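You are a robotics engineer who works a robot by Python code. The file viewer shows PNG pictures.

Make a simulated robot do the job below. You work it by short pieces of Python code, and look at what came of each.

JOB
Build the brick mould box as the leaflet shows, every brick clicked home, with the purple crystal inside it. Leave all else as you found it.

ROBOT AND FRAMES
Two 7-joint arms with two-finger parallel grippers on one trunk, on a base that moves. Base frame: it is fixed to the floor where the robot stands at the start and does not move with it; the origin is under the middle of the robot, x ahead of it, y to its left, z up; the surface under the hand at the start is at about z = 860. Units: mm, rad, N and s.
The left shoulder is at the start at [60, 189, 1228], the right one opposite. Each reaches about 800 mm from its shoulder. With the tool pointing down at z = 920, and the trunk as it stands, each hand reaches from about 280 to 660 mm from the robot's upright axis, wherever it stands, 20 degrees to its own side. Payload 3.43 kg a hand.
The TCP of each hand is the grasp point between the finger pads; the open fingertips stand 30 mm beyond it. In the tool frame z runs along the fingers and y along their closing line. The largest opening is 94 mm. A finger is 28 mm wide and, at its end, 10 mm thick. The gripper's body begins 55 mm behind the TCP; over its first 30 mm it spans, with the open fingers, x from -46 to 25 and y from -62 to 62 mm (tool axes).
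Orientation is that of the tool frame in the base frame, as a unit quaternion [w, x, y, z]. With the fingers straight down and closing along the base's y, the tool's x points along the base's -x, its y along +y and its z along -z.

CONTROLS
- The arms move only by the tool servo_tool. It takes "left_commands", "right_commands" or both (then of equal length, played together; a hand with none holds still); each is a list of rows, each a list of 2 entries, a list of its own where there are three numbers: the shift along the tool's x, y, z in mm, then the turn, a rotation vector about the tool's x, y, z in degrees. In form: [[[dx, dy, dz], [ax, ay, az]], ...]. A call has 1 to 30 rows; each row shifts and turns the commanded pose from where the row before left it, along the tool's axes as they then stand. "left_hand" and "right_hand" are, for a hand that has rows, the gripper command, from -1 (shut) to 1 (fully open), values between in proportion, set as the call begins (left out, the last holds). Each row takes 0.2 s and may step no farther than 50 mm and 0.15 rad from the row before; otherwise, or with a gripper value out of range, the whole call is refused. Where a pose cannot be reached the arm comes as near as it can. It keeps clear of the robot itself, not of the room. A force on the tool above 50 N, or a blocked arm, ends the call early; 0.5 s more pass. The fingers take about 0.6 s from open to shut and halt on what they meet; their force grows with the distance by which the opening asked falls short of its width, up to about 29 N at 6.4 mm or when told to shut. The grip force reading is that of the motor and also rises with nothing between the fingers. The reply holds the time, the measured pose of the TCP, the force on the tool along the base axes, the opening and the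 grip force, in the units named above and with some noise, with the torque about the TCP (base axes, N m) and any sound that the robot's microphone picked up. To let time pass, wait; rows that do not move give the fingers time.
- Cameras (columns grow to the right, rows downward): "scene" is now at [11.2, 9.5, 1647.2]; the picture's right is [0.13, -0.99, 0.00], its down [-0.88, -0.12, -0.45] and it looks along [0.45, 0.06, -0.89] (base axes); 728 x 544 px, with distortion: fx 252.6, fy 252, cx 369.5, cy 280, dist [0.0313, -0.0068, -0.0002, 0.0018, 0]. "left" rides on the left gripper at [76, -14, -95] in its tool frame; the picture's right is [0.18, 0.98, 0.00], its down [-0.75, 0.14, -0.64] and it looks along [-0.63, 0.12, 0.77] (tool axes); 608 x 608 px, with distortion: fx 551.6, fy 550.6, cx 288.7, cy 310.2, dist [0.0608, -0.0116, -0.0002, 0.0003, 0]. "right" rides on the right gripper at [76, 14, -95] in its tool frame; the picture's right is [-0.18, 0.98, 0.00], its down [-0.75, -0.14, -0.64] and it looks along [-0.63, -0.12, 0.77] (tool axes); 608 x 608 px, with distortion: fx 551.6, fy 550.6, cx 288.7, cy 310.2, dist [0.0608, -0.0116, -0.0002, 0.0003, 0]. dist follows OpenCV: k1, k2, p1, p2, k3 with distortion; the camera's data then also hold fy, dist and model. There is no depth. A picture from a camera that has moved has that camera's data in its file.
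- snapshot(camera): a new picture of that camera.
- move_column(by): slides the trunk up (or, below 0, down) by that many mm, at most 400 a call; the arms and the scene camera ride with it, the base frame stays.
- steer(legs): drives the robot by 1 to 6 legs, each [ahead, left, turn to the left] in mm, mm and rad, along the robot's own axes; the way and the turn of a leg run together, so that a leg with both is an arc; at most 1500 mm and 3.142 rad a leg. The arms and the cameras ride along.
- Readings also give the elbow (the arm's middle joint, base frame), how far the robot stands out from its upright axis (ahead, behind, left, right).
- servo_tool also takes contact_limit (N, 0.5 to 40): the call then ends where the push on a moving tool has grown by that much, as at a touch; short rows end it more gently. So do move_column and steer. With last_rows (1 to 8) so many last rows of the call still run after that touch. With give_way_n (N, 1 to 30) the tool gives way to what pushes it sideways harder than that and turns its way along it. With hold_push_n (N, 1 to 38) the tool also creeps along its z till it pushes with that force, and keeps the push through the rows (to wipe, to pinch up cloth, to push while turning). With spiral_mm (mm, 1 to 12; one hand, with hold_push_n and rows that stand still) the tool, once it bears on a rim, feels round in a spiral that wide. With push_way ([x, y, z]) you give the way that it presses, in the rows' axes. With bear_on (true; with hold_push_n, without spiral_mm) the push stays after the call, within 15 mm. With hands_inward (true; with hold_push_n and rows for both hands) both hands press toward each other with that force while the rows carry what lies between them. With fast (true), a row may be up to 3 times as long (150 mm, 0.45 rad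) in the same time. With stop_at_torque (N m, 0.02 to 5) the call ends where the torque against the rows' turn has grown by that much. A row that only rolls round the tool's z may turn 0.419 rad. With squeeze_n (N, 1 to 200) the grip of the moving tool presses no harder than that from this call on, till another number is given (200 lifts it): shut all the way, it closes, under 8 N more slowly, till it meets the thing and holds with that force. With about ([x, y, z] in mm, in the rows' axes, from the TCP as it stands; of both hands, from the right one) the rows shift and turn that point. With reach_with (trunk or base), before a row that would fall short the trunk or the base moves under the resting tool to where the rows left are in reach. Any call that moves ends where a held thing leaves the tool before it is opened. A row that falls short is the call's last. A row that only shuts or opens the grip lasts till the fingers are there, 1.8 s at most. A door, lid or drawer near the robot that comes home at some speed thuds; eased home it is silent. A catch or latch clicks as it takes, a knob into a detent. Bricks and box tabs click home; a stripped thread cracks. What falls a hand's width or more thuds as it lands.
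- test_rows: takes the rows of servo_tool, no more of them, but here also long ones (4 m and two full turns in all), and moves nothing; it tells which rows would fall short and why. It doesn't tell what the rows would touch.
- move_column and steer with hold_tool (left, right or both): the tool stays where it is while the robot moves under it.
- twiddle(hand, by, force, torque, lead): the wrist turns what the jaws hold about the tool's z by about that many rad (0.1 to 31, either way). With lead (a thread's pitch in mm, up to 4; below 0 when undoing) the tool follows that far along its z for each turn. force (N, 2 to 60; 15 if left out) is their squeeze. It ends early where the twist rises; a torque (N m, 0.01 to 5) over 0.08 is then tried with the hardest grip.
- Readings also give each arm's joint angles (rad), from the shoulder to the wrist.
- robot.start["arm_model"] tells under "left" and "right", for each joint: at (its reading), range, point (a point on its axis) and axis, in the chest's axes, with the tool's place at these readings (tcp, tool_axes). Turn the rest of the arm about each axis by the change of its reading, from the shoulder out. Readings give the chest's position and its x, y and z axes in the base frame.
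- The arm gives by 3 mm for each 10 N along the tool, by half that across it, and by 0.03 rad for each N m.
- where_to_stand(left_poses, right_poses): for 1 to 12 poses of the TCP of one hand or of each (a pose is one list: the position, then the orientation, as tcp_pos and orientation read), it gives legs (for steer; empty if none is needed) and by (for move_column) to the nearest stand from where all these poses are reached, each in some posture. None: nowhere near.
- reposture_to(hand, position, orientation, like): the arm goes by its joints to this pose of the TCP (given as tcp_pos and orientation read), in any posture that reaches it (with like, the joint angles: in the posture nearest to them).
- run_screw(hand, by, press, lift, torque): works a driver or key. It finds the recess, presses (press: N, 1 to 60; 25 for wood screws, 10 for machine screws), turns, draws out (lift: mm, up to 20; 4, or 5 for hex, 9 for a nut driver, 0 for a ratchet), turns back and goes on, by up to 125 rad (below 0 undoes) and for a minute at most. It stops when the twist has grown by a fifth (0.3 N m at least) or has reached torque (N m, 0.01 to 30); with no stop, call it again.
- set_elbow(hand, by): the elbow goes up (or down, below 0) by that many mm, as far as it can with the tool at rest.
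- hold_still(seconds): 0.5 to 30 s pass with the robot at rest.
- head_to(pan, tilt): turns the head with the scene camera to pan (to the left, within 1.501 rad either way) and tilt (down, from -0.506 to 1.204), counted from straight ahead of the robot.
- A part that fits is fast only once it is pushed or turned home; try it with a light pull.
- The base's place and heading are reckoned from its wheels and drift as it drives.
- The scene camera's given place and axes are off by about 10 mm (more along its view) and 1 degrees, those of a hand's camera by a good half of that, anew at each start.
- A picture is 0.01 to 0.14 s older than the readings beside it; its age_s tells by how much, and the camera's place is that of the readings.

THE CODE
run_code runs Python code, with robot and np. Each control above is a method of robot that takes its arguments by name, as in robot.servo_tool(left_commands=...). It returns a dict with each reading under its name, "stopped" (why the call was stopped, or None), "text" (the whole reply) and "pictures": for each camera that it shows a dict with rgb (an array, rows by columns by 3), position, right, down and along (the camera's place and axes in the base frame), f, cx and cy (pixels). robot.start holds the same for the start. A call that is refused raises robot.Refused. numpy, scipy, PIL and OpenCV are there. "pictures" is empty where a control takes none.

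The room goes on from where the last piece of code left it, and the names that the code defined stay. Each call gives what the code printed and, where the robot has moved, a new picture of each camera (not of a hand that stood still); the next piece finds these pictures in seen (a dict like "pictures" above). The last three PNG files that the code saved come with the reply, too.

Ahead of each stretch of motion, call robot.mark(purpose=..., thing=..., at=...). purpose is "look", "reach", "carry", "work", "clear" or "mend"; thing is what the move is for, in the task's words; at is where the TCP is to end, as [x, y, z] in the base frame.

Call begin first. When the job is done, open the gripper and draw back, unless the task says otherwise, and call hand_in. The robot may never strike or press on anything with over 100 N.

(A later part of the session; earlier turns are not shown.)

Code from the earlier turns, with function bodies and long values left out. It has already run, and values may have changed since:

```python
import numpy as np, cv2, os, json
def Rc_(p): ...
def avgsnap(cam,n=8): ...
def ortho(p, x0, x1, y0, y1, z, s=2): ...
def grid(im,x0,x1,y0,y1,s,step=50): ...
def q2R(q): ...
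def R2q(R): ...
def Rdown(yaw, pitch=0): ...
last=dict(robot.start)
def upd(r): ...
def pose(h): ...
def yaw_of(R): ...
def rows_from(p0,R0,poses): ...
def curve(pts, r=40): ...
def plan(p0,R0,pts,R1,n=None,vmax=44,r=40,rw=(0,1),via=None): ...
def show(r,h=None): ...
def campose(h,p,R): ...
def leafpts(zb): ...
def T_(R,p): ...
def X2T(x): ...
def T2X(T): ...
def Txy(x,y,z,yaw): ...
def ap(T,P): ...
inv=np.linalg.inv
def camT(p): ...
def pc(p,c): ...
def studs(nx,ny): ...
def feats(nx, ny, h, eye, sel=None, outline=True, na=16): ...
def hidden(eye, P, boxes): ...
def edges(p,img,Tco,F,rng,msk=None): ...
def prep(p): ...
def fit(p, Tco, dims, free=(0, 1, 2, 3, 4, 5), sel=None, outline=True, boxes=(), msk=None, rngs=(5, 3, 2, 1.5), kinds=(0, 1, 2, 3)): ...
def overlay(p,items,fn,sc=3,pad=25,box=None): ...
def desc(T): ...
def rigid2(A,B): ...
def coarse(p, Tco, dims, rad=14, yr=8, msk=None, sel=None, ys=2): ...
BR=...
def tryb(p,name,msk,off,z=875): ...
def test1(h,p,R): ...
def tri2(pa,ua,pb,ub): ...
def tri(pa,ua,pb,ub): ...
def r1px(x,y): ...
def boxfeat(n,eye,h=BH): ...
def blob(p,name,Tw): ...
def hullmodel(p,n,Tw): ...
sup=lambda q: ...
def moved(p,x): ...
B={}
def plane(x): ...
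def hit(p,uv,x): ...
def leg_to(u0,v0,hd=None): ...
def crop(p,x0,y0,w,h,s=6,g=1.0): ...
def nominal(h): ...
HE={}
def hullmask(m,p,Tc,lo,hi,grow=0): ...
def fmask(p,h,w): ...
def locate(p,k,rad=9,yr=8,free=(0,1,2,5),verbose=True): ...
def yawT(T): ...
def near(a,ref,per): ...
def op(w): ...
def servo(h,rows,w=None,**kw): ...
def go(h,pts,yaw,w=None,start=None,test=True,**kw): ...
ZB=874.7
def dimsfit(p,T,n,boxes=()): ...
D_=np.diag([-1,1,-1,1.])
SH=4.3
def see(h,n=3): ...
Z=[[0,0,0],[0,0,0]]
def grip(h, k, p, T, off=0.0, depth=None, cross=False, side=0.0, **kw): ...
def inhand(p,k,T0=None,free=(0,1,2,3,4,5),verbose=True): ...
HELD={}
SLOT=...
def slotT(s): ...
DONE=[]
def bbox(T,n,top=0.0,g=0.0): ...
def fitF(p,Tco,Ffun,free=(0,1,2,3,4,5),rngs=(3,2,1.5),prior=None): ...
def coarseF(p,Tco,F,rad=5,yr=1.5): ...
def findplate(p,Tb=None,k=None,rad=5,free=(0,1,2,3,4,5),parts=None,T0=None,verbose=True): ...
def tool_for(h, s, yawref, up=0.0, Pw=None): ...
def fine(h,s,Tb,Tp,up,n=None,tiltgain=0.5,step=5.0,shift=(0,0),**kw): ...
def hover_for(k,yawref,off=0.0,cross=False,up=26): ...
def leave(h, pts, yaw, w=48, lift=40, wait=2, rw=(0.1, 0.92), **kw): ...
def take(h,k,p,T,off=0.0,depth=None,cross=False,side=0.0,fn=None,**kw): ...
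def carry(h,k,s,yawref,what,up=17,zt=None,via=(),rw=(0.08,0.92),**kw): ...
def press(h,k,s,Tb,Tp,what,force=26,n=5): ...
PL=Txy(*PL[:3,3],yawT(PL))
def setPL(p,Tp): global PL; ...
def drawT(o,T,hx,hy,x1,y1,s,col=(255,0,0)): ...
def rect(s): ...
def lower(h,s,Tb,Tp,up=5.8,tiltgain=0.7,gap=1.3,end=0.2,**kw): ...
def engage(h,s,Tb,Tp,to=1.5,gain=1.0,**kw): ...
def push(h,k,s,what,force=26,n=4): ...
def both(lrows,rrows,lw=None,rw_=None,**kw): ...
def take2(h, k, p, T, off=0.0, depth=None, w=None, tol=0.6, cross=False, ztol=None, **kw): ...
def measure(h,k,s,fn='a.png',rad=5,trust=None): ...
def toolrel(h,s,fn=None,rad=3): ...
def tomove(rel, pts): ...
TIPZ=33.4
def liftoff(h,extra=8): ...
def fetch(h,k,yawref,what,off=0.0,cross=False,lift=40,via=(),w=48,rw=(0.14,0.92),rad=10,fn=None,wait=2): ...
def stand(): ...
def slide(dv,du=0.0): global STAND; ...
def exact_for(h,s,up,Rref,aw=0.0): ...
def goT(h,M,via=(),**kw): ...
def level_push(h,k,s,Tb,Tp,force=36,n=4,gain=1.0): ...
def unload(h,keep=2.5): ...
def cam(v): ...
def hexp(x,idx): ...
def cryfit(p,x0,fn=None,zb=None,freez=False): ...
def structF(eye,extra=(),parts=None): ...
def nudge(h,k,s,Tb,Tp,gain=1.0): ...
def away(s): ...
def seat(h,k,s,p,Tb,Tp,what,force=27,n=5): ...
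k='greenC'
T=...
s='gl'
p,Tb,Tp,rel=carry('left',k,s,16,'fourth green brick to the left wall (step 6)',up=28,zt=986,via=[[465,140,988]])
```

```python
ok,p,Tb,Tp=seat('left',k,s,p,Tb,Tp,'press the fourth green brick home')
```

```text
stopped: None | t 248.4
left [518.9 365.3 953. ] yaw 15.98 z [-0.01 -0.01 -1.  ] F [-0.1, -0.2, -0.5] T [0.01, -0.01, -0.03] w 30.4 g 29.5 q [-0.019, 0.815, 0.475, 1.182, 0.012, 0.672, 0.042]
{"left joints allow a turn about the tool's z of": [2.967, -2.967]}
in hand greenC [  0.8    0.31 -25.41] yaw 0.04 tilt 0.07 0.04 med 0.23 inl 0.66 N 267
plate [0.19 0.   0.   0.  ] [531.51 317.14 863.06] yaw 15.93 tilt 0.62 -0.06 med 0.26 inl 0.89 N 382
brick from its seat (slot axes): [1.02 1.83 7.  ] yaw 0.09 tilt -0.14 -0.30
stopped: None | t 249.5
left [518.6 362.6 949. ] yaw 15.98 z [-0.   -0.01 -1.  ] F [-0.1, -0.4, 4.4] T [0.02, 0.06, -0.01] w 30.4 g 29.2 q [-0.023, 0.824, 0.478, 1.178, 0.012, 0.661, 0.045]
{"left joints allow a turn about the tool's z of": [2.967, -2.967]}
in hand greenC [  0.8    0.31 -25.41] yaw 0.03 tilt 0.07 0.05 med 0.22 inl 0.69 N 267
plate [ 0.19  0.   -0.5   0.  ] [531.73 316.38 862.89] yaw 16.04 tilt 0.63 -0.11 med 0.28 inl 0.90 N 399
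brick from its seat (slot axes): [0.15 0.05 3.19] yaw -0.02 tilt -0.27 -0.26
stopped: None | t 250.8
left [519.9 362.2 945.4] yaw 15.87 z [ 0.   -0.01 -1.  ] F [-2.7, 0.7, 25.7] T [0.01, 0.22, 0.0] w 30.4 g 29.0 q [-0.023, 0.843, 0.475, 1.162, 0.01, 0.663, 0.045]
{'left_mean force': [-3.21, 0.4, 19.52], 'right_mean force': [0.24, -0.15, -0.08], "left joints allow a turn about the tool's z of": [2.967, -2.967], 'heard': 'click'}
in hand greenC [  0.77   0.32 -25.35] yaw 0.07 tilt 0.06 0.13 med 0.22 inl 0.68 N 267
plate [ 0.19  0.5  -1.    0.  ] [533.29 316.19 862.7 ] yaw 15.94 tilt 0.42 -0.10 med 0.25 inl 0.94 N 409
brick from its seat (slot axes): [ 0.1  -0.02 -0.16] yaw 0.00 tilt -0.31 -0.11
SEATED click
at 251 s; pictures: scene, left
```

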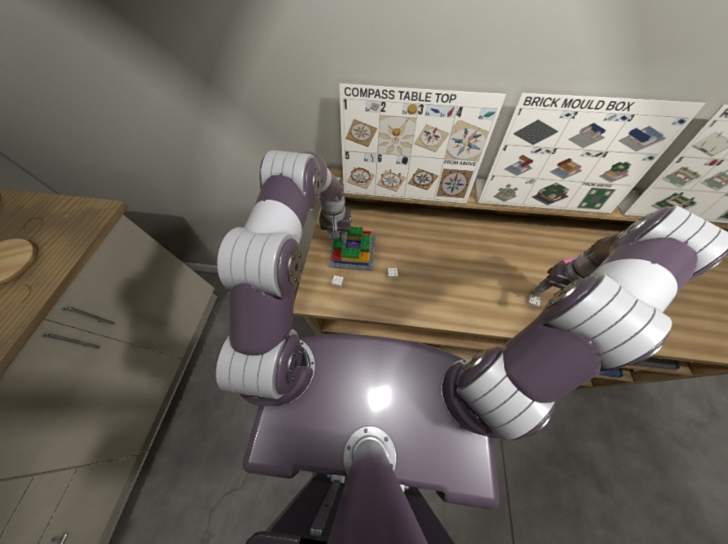

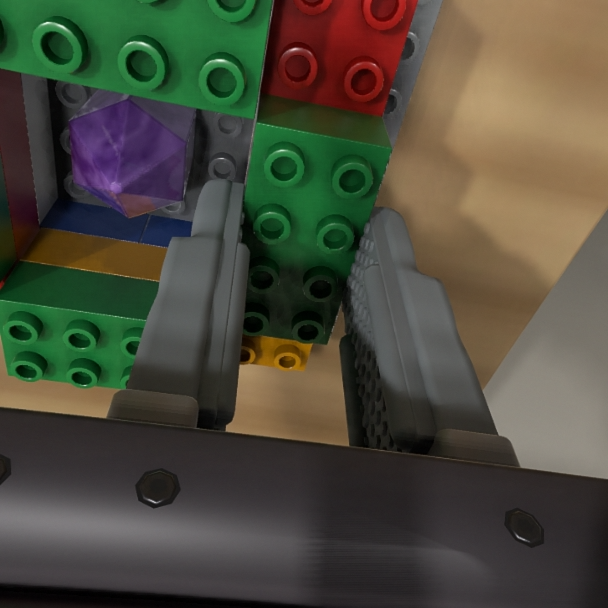

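```python
robot.mark(purpose='clear',thing='fourth green brick',at=list(pose('left')[0]+[0,0,40])); unload('left')
DEPTH=-4.3
k='sqA'; B[k]=Txy(391,316,ZB,8.5)
p,T=fetch('left',k,8,'first white 2x2 brick (step 7)',off=1,lift=40,w=42,rw=(0.2,0.93),fn='b.png',rad=7)
def down_to_studs(h,k,p,T,w=36):
    Tw=p['Tc']@T; yw=near(yawT(Tw),yaw_of(pose(h)[1]),90)
    tgt=Tw[:3,3]+[0,0,30-DEPTH]+Rdown(yw).apply([1,0,0])
    go(h,[tgt+[0,0,9],tgt],yw,w=w,vmax=10,r=8)
    HELD[h]=D_@Txy(1,0,-(30-DEPTH),0)
    p=see(h,5); T,i=inhand(p,k,free=(0,1,2,5)); return p,T,i
p,T,i=down_to_studs('left',k,p,T); overlay(p,[(T,i)],'a.png',5,pad=50)
```

```text
stopped: None | t 251.5
left [521.  362.2 945.9] yaw 15.87 z [ 0.   -0.01 -1.  ] F [1.2, 1.4, 1.6] T [0.1, -0.04, 0.02] w 30.4 g 29.2 q [-0.026, 0.831, 0.478, 1.175, 0.009, 0.656, 0.051]
{"left joints allow a turn about the tool's z of": [2.967, -2.967]}
stopped: None | t 254.1
left [385.4 314.4 929.9] yaw 8.60 z [-0.01 -0.   -1.  ] F [0.4, 0.0, 1.0] T [0.0, 0.0, 0.0] w 42.1 g 0.1 q [-0.08, 0.476, 0.771, 1.648, 0.007, 0.25, -0.023]
{"left joints allow a turn about the tool's z of": [2.967, -2.967]}
sqA [ 0.14 -3.   -1.    0.  ] [386.87 314.29 876.89] yaw 8.65 tilt 0.00 0.00 med 0.24 inl 0.91 [-0.04 -0.15]
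stopped: None | t 254.9
left [387.2 315.2 911.6] yaw 8.72 z [-0.  0. -1.] F [0.7, -1.4, 0.3] T [-0.01, 0.0, 0.0] w 36.4 g 0.1 q [-0.079, 0.531, 0.785, 1.611, -0.009, 0.213, -0.007]
{"left joints allow a turn about the tool's z of": [2.967, -2.967]}
in hand sqA [  0.15  -1.15 -35.29] yaw 0.09 tilt 0.00 0.00 med 0.25 inl 0.86 N 185
at 255 s; pictures: scene, left, b.png, a.png
```

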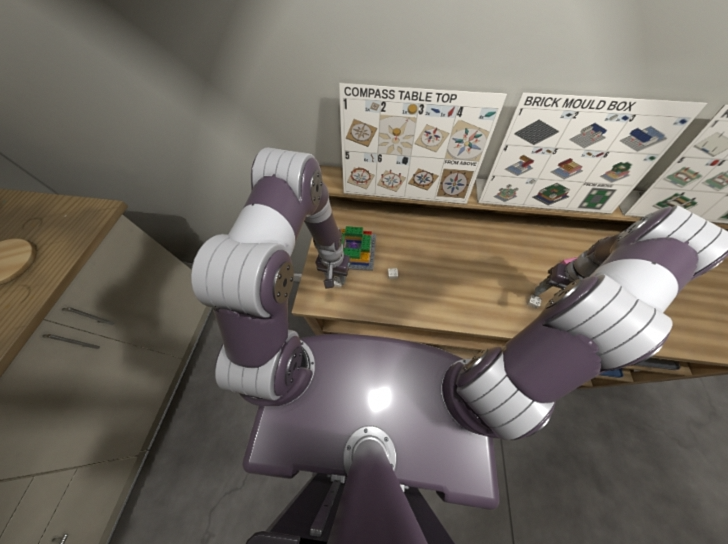

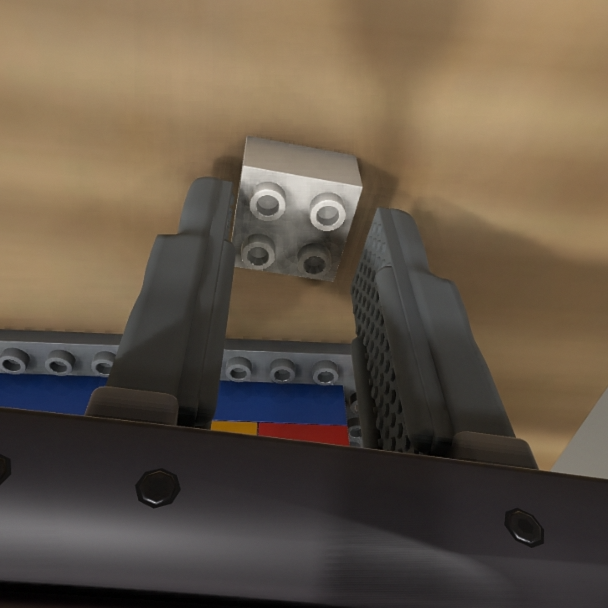

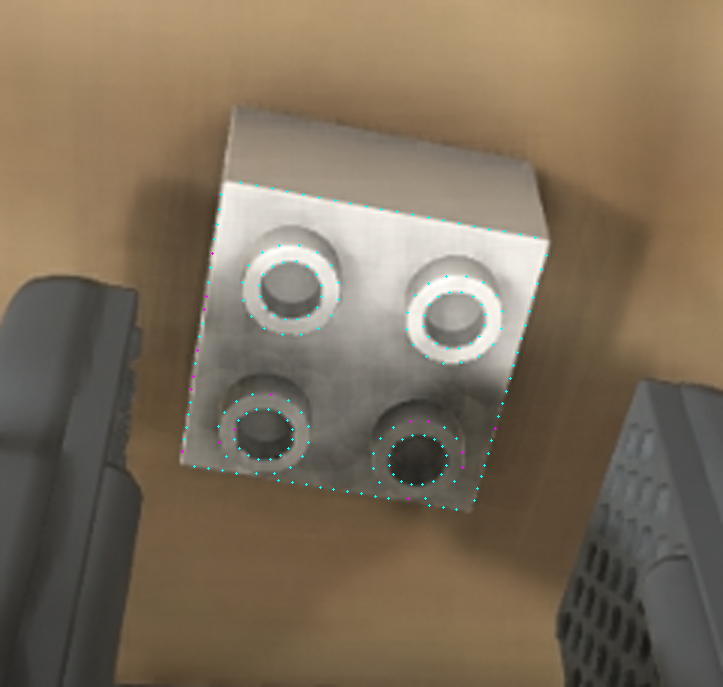

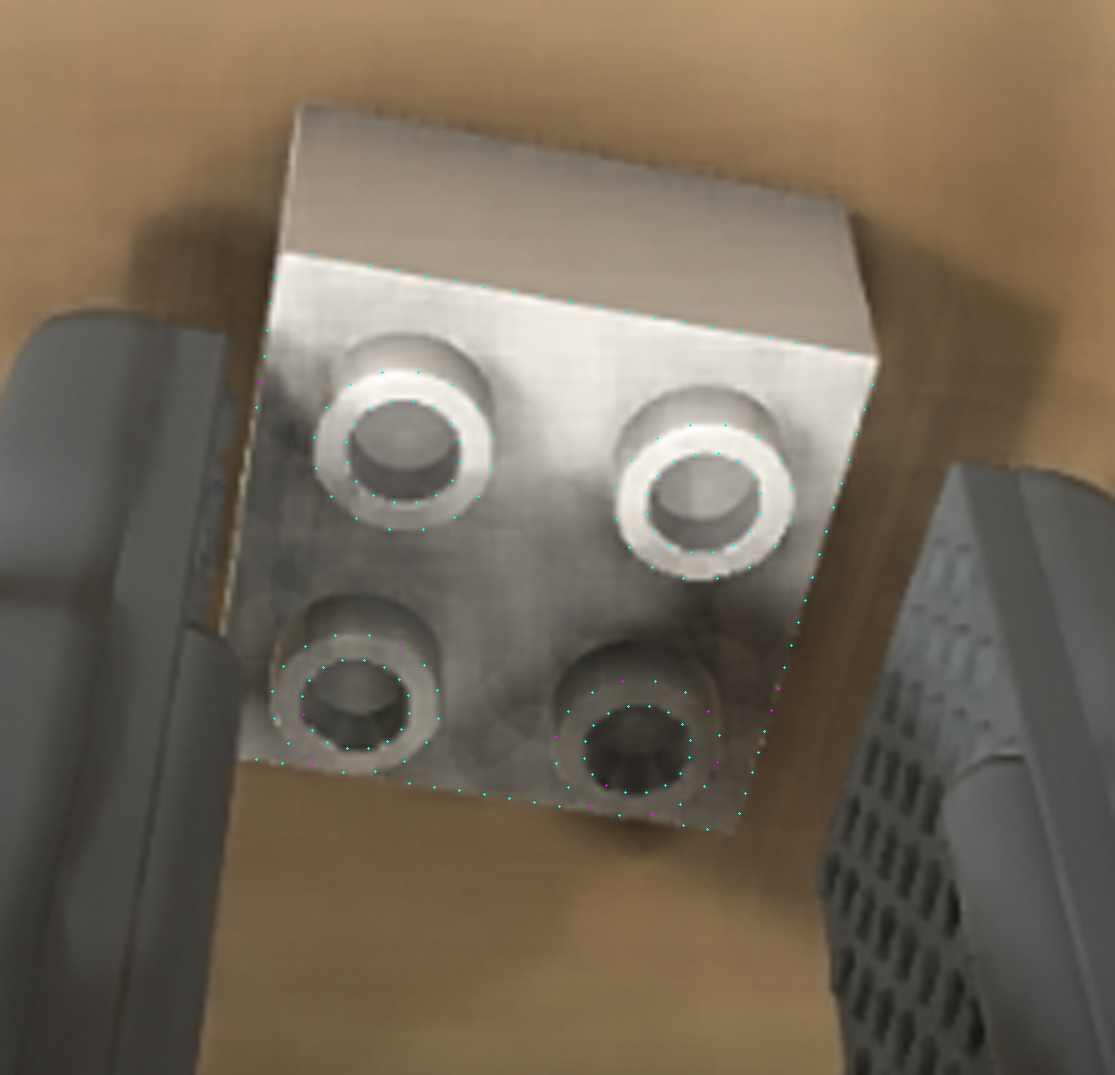

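```python
def close_on_studs(h,k,T,squeeze=12):
    H=D_@HE[h]@T; y0=0.35 if h=='left' else -0.2
    dx,dy,dz=1-H[0,3],H[1,3]-y0,-H[2,3]-(30-DEPTH)
    if abs(dz)>0.35 or abs(dy)>1.2 or abs(dx)>1.5:
        servo(h,[[[float(dx),float(dy),float(dz)],[0,0,0]]])
        p=see(h,5); T,i=inhand(p,k,free=(0,1,2,5)); H=D_@HE[h]@T
    if abs(-H[2,3]-(30-DEPTH))>0.65: print('height off'); return None
    servo(h,[Z],w=0,squeeze_n=squeeze)
    HELD[h]=D_@Txy(H[0,3],y0,H[2,3],0)
    p=see(h,5); T,i=inhand(p,k,free=(0,1,2,5)); HELD[h]=HE[h]@T; overlay(p,[(T,i)],'a.png',5,pad=50); return p
p=close_on_studs('left',k,T)
```

```text
stopped: None | t 255.4
left [386.9 314.9 911.1] yaw 8.72 z [-0.  0. -1.] F [-0.1, -0.3, -0.3] T [-0.02, 0.0, -0.02] w 36.4 g 0.1 q [-0.084, 0.531, 0.787, 1.613, -0.01, 0.209, -0.002]
{"left joints allow a turn about the tool's z of": [2.967, -2.967]}
in hand sqA [  1.15   0.13 -34.99] yaw -0.08 tilt 0.00 0.00 med 0.25 inl 0.85 N 183
height off
at 255 s; pictures: scene
```

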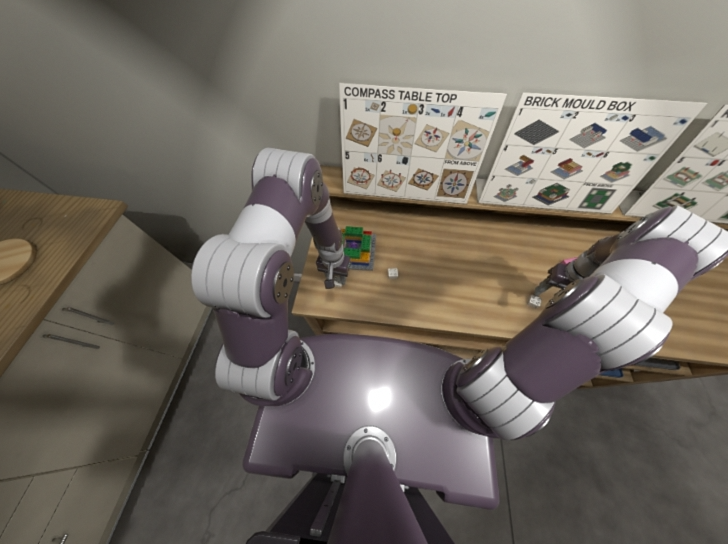

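```python
servo('left',[[[0,0,0.8],[0,0,0]],Z,Z,Z],w=0,squeeze_n=12)
HELD['left']=D_@Txy(1.1,0.35,-34.3,0)
p=see('left',5); T,i=inhand(p,k,free=(0,1,2,5)); HELD['left']=HE['left']@T; overlay(p,[(T,i)],'a.png',5,pad=50)
```

```text
stopped: None | t 257.2
left [386.7 314.8 910.6] yaw 8.72 z [ 0.    0.01 -1.  ] F [0.2, -0.3, 0.0] T [-0.02, 0.02, 0.02] w 25.1 g 10.8 q [-0.086, 0.529, 0.791, 1.614, -0.033, 0.201, 0.024]
{'left_mean force': [0.26, 0.15, 0.1], 'right_mean force': [-0.18, -0.14, 0.29], "left joints allow a turn about the tool's z of": [2.967, -2.967]}
in hand sqA [  0.91   0.28 -34.31] yaw 0.23 tilt 0.00 0.00 med 0.27 inl 0.47 N 115
at 257 s; pictures: scene, left, a.png
```

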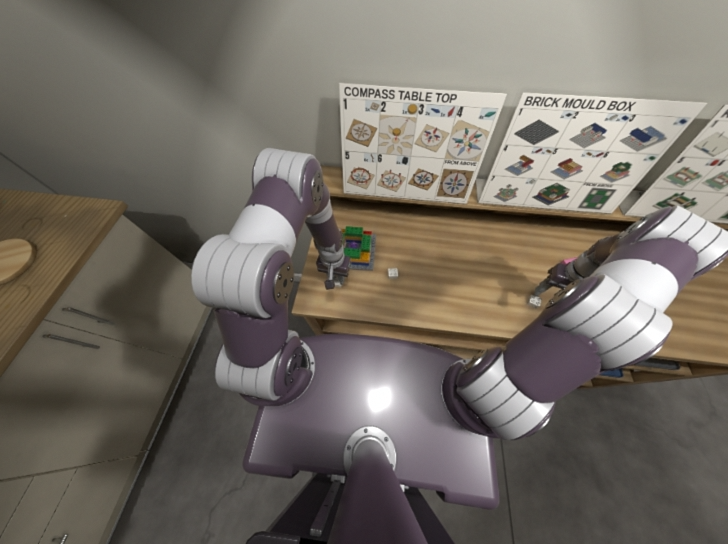

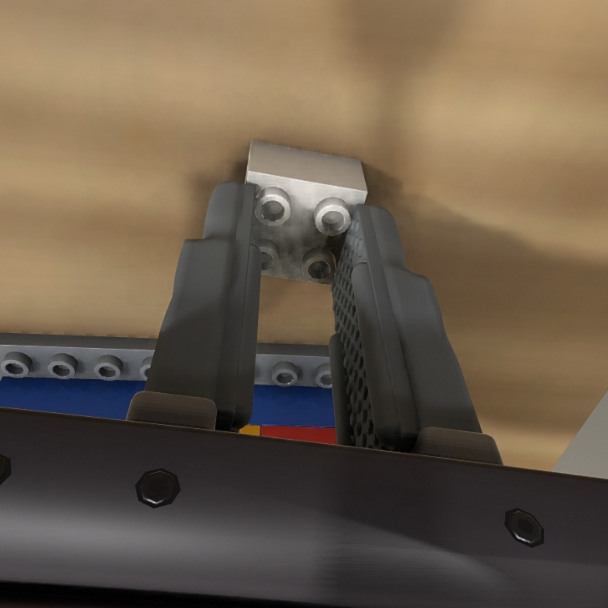

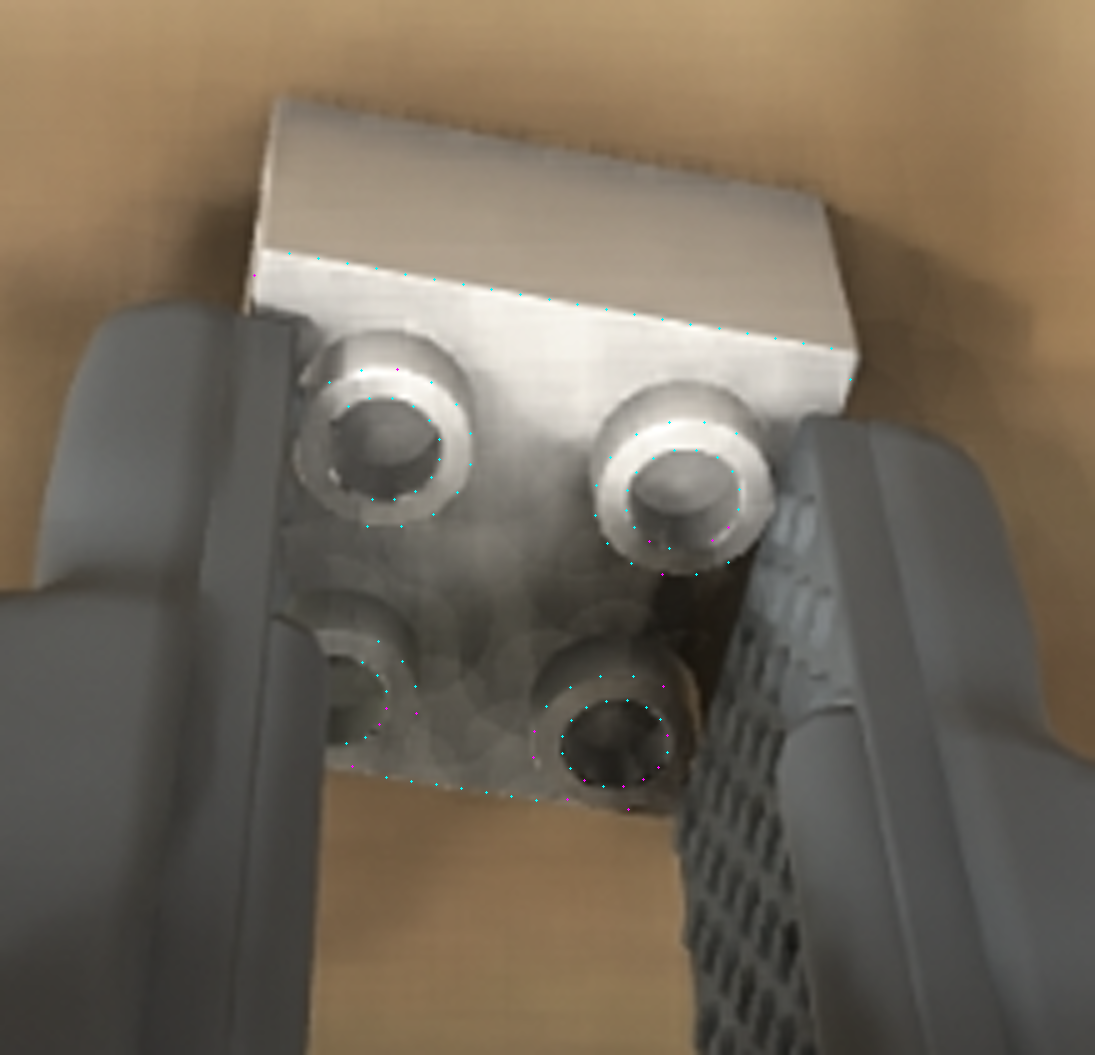

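```python
_inhand=inhand
def inhand(p,k,T0=None,free=None,verbose=True):
    return _inhand(p,k,T0,free or((0,1,2,5) if BR[k][3]==2 else (0,1,2,3,4,5)),verbose)
TRUST=True
def carry_sq(h,k,s,what,yawref=16,via=()):
    q,yw=tool_for(h,s,yawref,28); robot.mark(purpose='carry',thing=what,at=list(q-[0,0,25]))
    servo(h,[[[0,0,-4],[0,0,0]],[[0,0,-8],[0,0,0]]])
    p=see(h); T,i=inhand(p,k); d_=(HE[h]@T-HELD[h])[:3,3]
    assert np.linalg.norm(d_)<1.5 and 23<last[h+'_width']<27,'slipped'
    p0,_=pose(h); zt=q[2]+10; aw=(PL@slotT(s))[:3,:3]@np.r_[away(s),0]; q=q+aw*1.5
    go(h,[[p0[0],p0[1],zt]]+list(via)+[[q[0],q[1],zt],q],yw,rw=(0.15,0.9),r=25,vmax=36)
    return measure(h,k,s)
s='cbl'; p,Tb,Tp,rel=carry_sq('left',k,s,'first white 2x2 brick to the back left corner (step 7)')
```

```text
stopped: None | t 258.1
left [387.2 313.1 922.8] yaw 8.60 z [ 0.    0.01 -1.  ] F [1.0, 0.7, 0.7] T [0.02, 0.01, -0.04] w 25.1 g 11.3 q [-0.089, 0.496, 0.78, 1.635, -0.031, 0.225, 0.024]
{"left joints allow a turn about the tool's z of": [2.967, -2.967]}
in hand sqA [  1.05   0.34 -34.63] yaw 0.29 tilt 0.00 0.00 med 0.20 inl 0.50 N 115
stopped: None | t 260.4
left [567.8 378.1 982.2] yaw 15.51 z [-0.01 -0.   -1.  ] F [-0.5, 0.2, 0.3] T [0.02, -0.01, -0.01] w 25.1 g 10.2 q [-0.017, 0.96, 0.326, 0.972, 0.003, 0.885, 0.04]
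{"left joints allow a turn about the tool's z of": [2.967, -2.967]}
in hand sqA [  0.67   0.28 -34.2 ] yaw 0.34 tilt 0.00 0.00 med 0.18 inl 0.49 N 112
plate [ 0.19  0.   -0.5   0.  ] [533.   315.97 863.71] yaw 16.05 tilt 0.33 0.10 med 0.18 inl 0.94 N 486
brick from its seat (slot axes): [ 2.85  2.54 26.78] yaw -0.30 tilt 0.01 -0.06
at 260 s; pictures: scene, left, a.png
```

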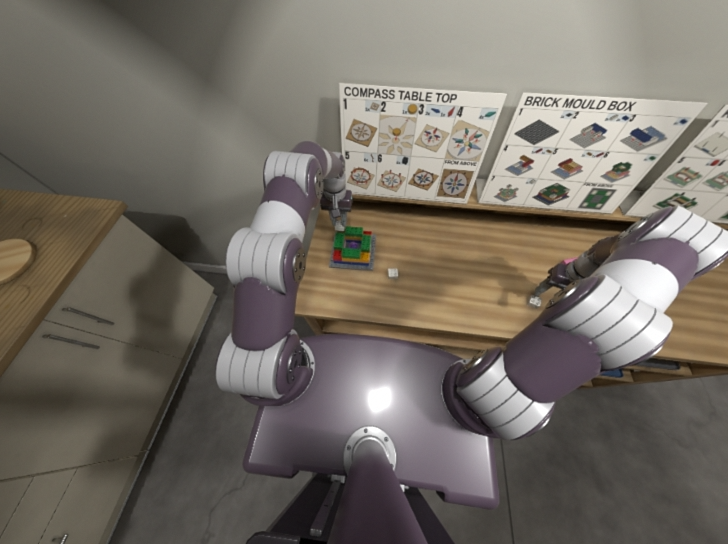

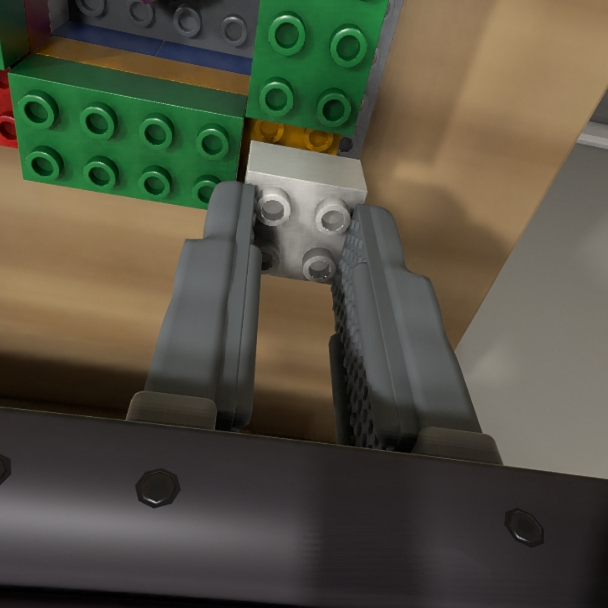

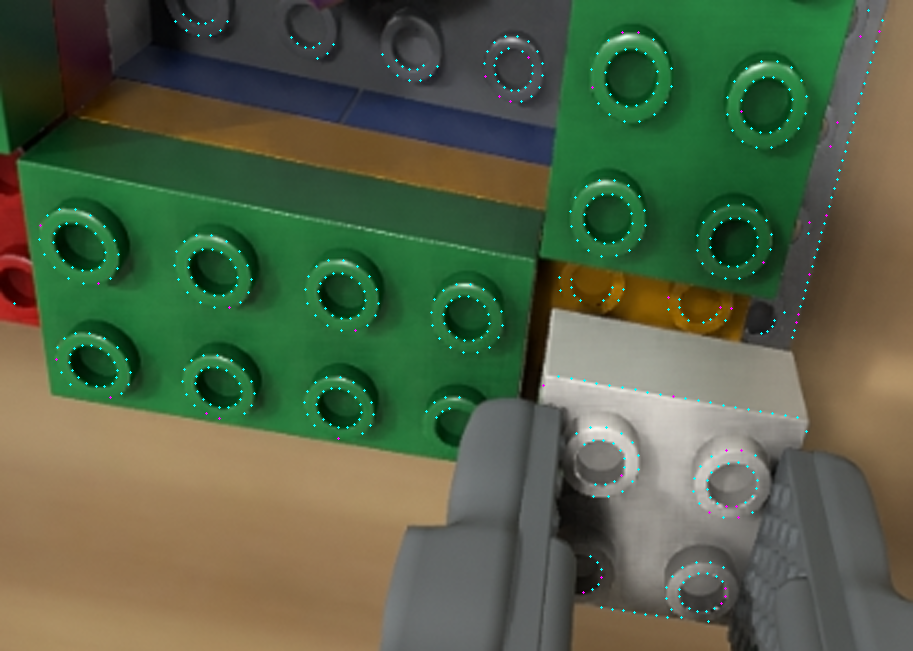

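```python
setPL(p,Tp); lower('left',s,Tb,Tp,up=7.5,tiltgain=0.5,gap=1.4,end=0.7,contact_limit=3)
p,Tb,Tp,rel=measure('left',k,s,rad=3)
```

```text
stopped: None | t 262.1
left [565.1 376.  961.2] yaw 15.87 z [-0.01 -0.   -1.  ] F [0.3, 0.9, -0.3] T [0.05, 0.0, 0.01] w 25.1 g 10.7 q [-0.021, 0.993, 0.339, 0.963, 0.002, 0.85, 0.052]
{"left joints allow a turn about the tool's z of": [2.967, -2.967]}
in hand sqA [  0.86   0.33 -34.47] yaw 0.34 tilt 0.00 0.00 med 0.20 inl 0.52 N 113
plate [ 0.2 -0.5  0.5  0. ] [532.32 316.45 862.56] yaw 15.89 tilt 0.28 0.04 med 0.20 inl 0.96 N 391
brick from its seat (slot axes): [0.22 0.64 6.93] yaw 0.21 tilt 0.06 0.01
at 262 s; pictures: scene, left, a.png
```

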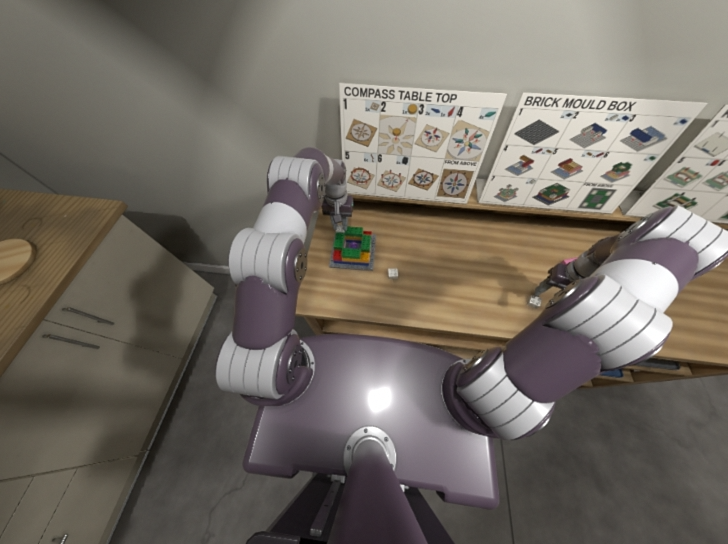

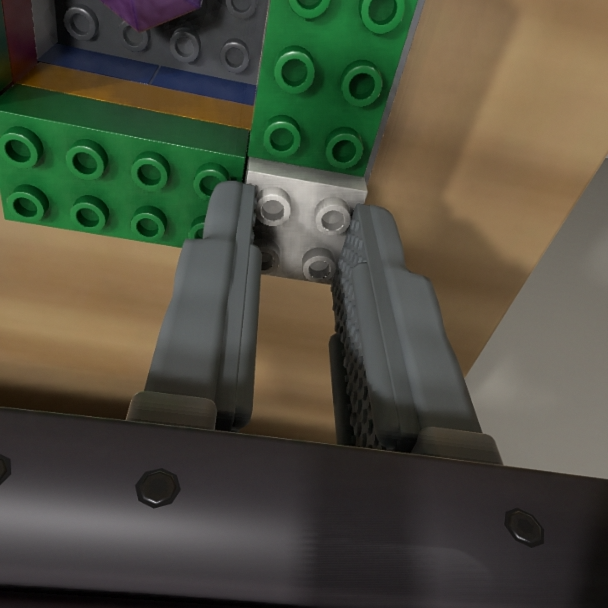

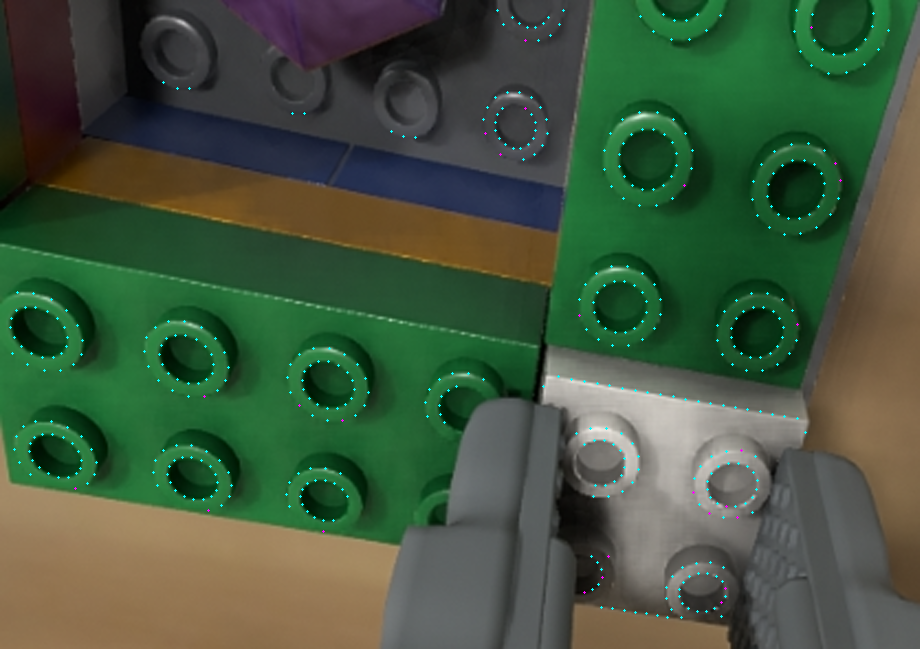

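```python
engage('left',s,Tb,Tp,to=2.6,gain=1.0)
p,Tb,Tp,rel=measure('left',k,s,rad=2)
```

```text
stopped: None | t 263.2
left [565.1 375.2 958.3] yaw 15.63 z [-0.01 -0.   -1.  ] F [-0.4, 1.5, 1.8] T [0.03, -0.02, 0.04] w 25.1 g 10.3 q [-0.023, 0.998, 0.34, 0.962, 0.0, 0.843, 0.049]
{"left joints allow a turn about the tool's z of": [2.967, -2.967]}
in hand sqA [  1.08   0.38 -34.79] yaw 0.37 tilt 0.00 0.00 med 0.22 inl 0.51 N 113
plate [ 0.2 -0.5  0.   0. ] [532.44 316.   863.06] yaw 16.07 tilt 0.35 0.01 med 0.22 inl 0.95 N 383
brick from its seat (slot axes): [0.12 0.15 3.61] yaw -0.21 tilt -0.01 0.04
at 263 s; pictures: scene, left, a.png
```

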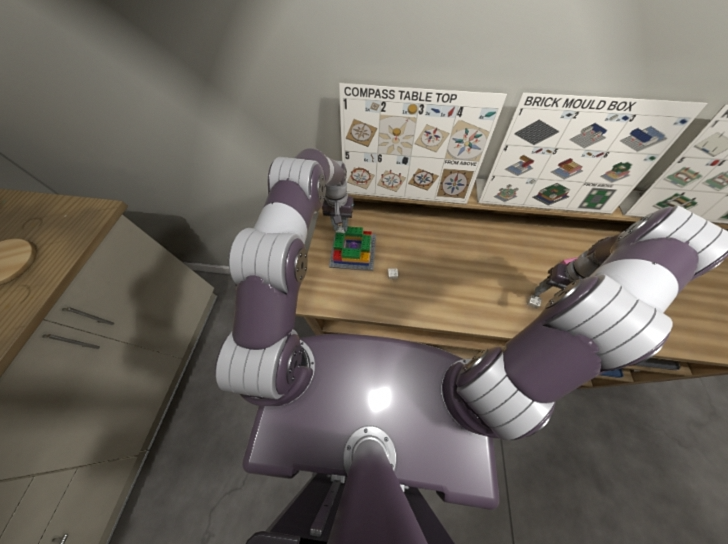

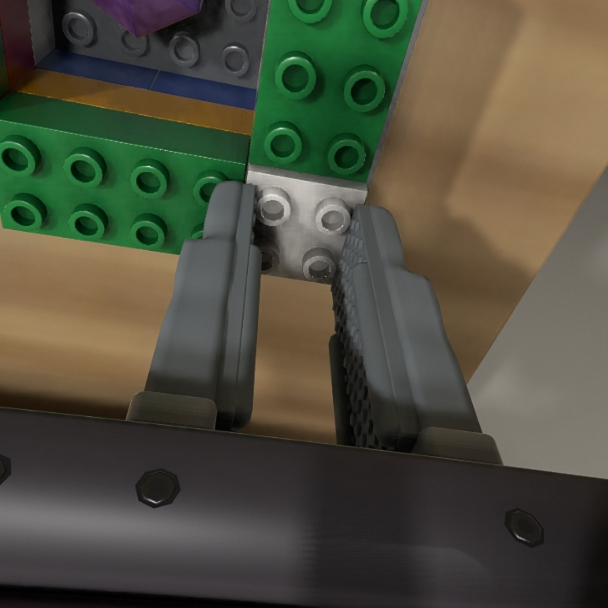

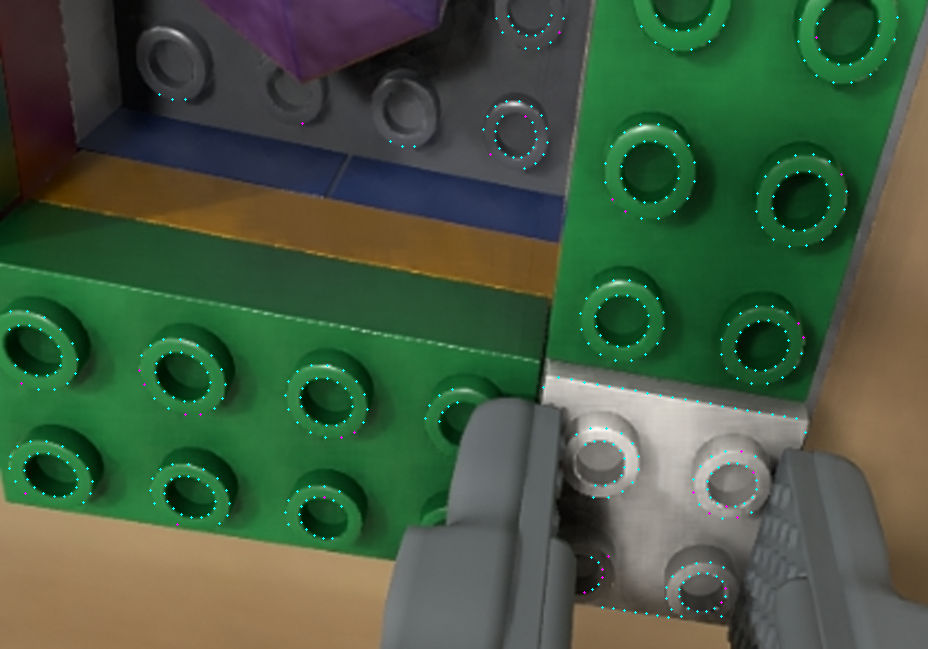

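```python
def release_and_press(h,k,s,what,force=22):
    robot.mark(purpose='work',thing=what,at=list((PL@slotT(s))[:3,3]+[0,0,TIPZ+SH]))
    servo(h,[Z,Z,[[0,0,-4],[0,0,0]],[[0,0,-4],[0,0,0]]],w=31,squeeze_n=200)
    p=see(h,4); H0=HELD[h].copy(); H0[2,3]+=7.5; Tb,ib=inhand(p,k,H0); Tp,ip=findplate(p,Tb,k,rad=2)
    rel=inv(Tp@slotT(s))@Tb; print('free brick from its seat',desc(rel)); overlay(p,[(Tb,ib),(Tp,ip)],'b.png',2.2,pad=15)
    tr=inv(HE[h]@Tp@slotT(s)); print('tool',tr[:3,3])
    if np.hypot(*rel[:2,3])>0.8 or rel[2,3]>4.4 or tr[2,3]<TIPZ+SH+rel[2,3]+1.2: print('CHECK'); return False
    servo(h,[Z],w=6)
    fw=tr[:3,:3]@np.array([1.,0,0]); c=np.r_[fw[:2],0]
    servo(h,tomove(tr,[c+[0,0,tr[2,3]-1],c+[0,0,TIPZ+SH+2.5]]))
    r=servo(h,[Z]*4,hold_push_n=force)
    p,Tp,tr=toolrel(h,s,fn='a.png'); ok='click' in str(r.get('heard'))
    print('SEATED' if ok else 'NOT SEATED', 'fingertips over the seat',round(tr[2,3]-TIPZ-SH,2))
    if ok: DONE.append(s); setPL(p,Tp)
    return ok
ok=release_and_press('left',k,s,'press the first white 2x2 brick home')
```

```text
stopped: None | t 264.5
left [564.7 374.9 965.9] yaw 15.63 z [-0.01  0.   -1.  ] F [-0.1, 0.1, 0.1] T [0.02, 0.03, -0.01] w 31.0 g 0.1 q [-0.023, 0.983, 0.339, 0.969, 0.0, 0.853, 0.049]
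{"left joints allow a turn about the tool's z of": [2.967, -2.967]}
in hand sqA [  1.47  -2.06 -42.11] yaw 0.54 tilt 0.00 0.00 med 0.23 inl 0.72 N 158
plate [ 0.2 -0.5 -2.   0. ] [532.92 313.64 863.51] yaw 16.00 tilt 0.33 0.10 med 0.20 inl 0.97 N 408
free brick from its seat [0.3  0.28 2.86] yaw 0.17 tilt -0.01 0.06
tool [-1.16  2.31 44.98]
stopped: None | t 265.5
left [565.  375.1 965.9] yaw 15.63 z [-0.01 -0.01 -1.  ] F [0.1, -0.6, 0.7] T [-0.01, 0.02, 0.01] w 5.9 g 0.0 q [-0.019, 0.983, 0.339, 0.969, 0.009, 0.855, 0.038]
{'left_mean force': [0.11, 0.04, -0.06], 'right_mean force': [0.02, 0.01, 0.05], "left joints allow a turn about the tool's z of": [2.967, -2.967]}
stopped: None | t 266.7
left [566.  373.7 961.7] yaw 15.74 z [-0.   -0.01 -1.  ] F [1.5, 0.5, 2.2] T [0.04, -0.06, -0.04] w 6.0 g 0.4 q [-0.024, 0.993, 0.339, 0.963, 0.009, 0.848, 0.044]
{"left joints allow a turn about the tool's z of": [2.967, -2.967]}
stopped: None | t 267.7
left [566.7 371.3 958.2] yaw 15.51 z [ 0. -0. -1.] F [-1.5, -1.8, 21.3] T [0.08, 0.08, -0.02] w 6.0 g 0.3 q [-0.023, 1.009, 0.339, 0.953, 0.007, 0.841, 0.045]
{'left_mean force': [0.71, -0.25, 13.23], 'right_mean force': [-0.08, 0.06, 0.31], "left joints allow a turn about the tool's z of": [2.967, -2.967], 'heard': 'click'}
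plate [ 0.18 -0.5  -3.   -0.75] [533.8  312.67 863.18] yaw 15.92 tilt 0.29 0.06 med 0.19 inl 0.95 N 436
tool in slot frame [-0.77 -0.53 37.61] yaw -0.40 tilt -0.39 -0.19
SEATED fingertips over the seat -0.09
at 268 s; pictures: scene, left, b.png, a.png
```

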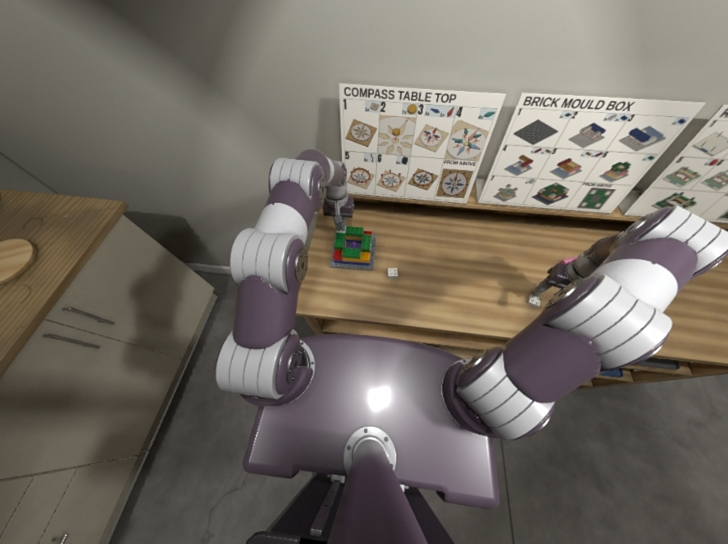

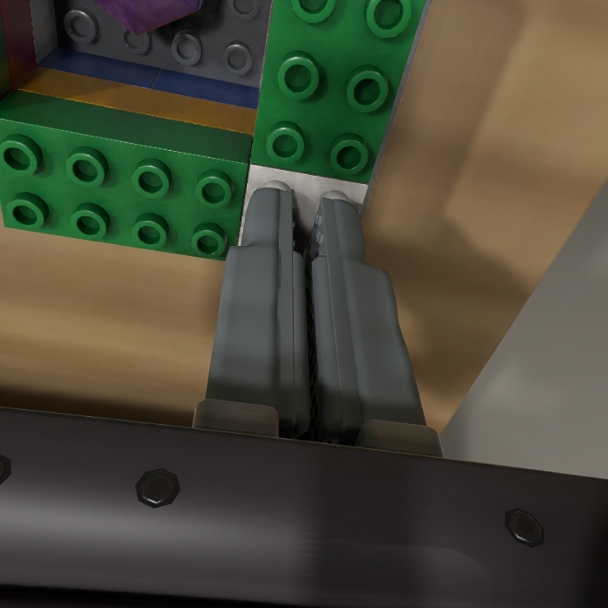

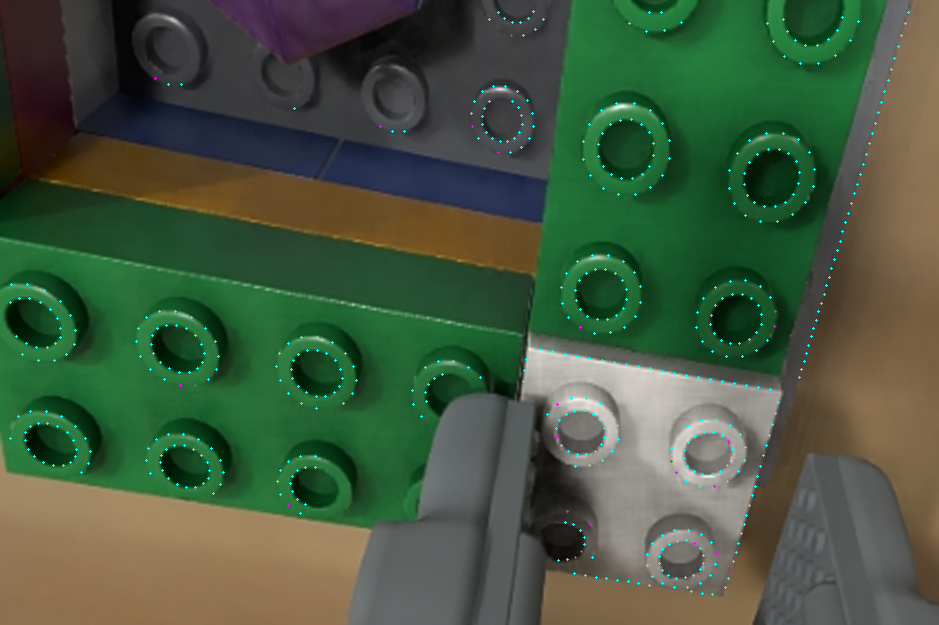

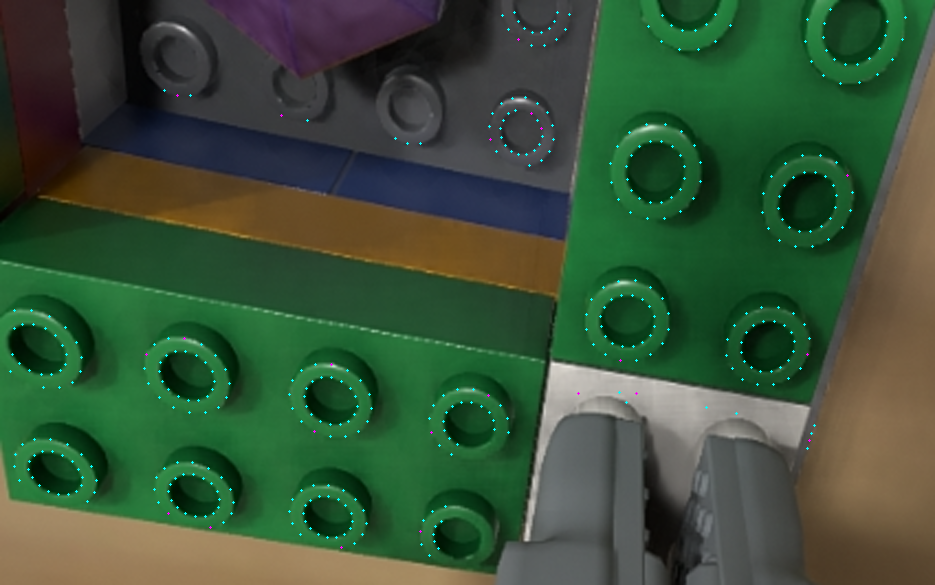

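```python
for k in ['sqA','sqB','sqC','sqD']:
    if k in B: print(k,desc(B[k]))
for s in ['cbl','cbr','cfl','cfr']: print(s,SLOT[s],(PL@slotT(s))[:3,3])
print(pose('left')[0],pose('right')[0],DONE)
p=robot.snapshot(camera='scene')
from PIL import Image
im=p['pictures']['scene']['rgb']; Image.fromarray(im).resize((1456,1088),Image.LANCZOS).save('a.png')
```

```text
sqA [391.  316.  874.7] yaw 8.50 tilt 0.00 0.00
sqB [489.05 144.95 874.7 ] yaw 21.20 tilt 0.00 0.00
sqC [ 531.  -487.   874.7] yaw -30.00 tilt 0.00 0.00
sqD [ 555.  -331.   874.7] yaw -3.00 tilt 0.00 0.00
cbl (48, 48, 0, 2, 3) [566.79 371.99 920.78]
cbr (48, -48, 0, 2, 3) [593.12 279.67 920.78]
cfl (-48, 48, 0, 2, 3) [474.48 345.66 920.78]
cfr (-48, -48, 0, 2, 3) [500.8  253.34 920.78]
[566.7 371.3 958.2] [ 554.6 -332.3  950.9] ['bl', 'br', 'wl', 'wr', 'fl', 'fr', 'rr', 'yb', 'rl', 'yf', 'gr', 'gf', 'gb', 'gl', 'cbl']
at 268 s; pictures: a.png
```

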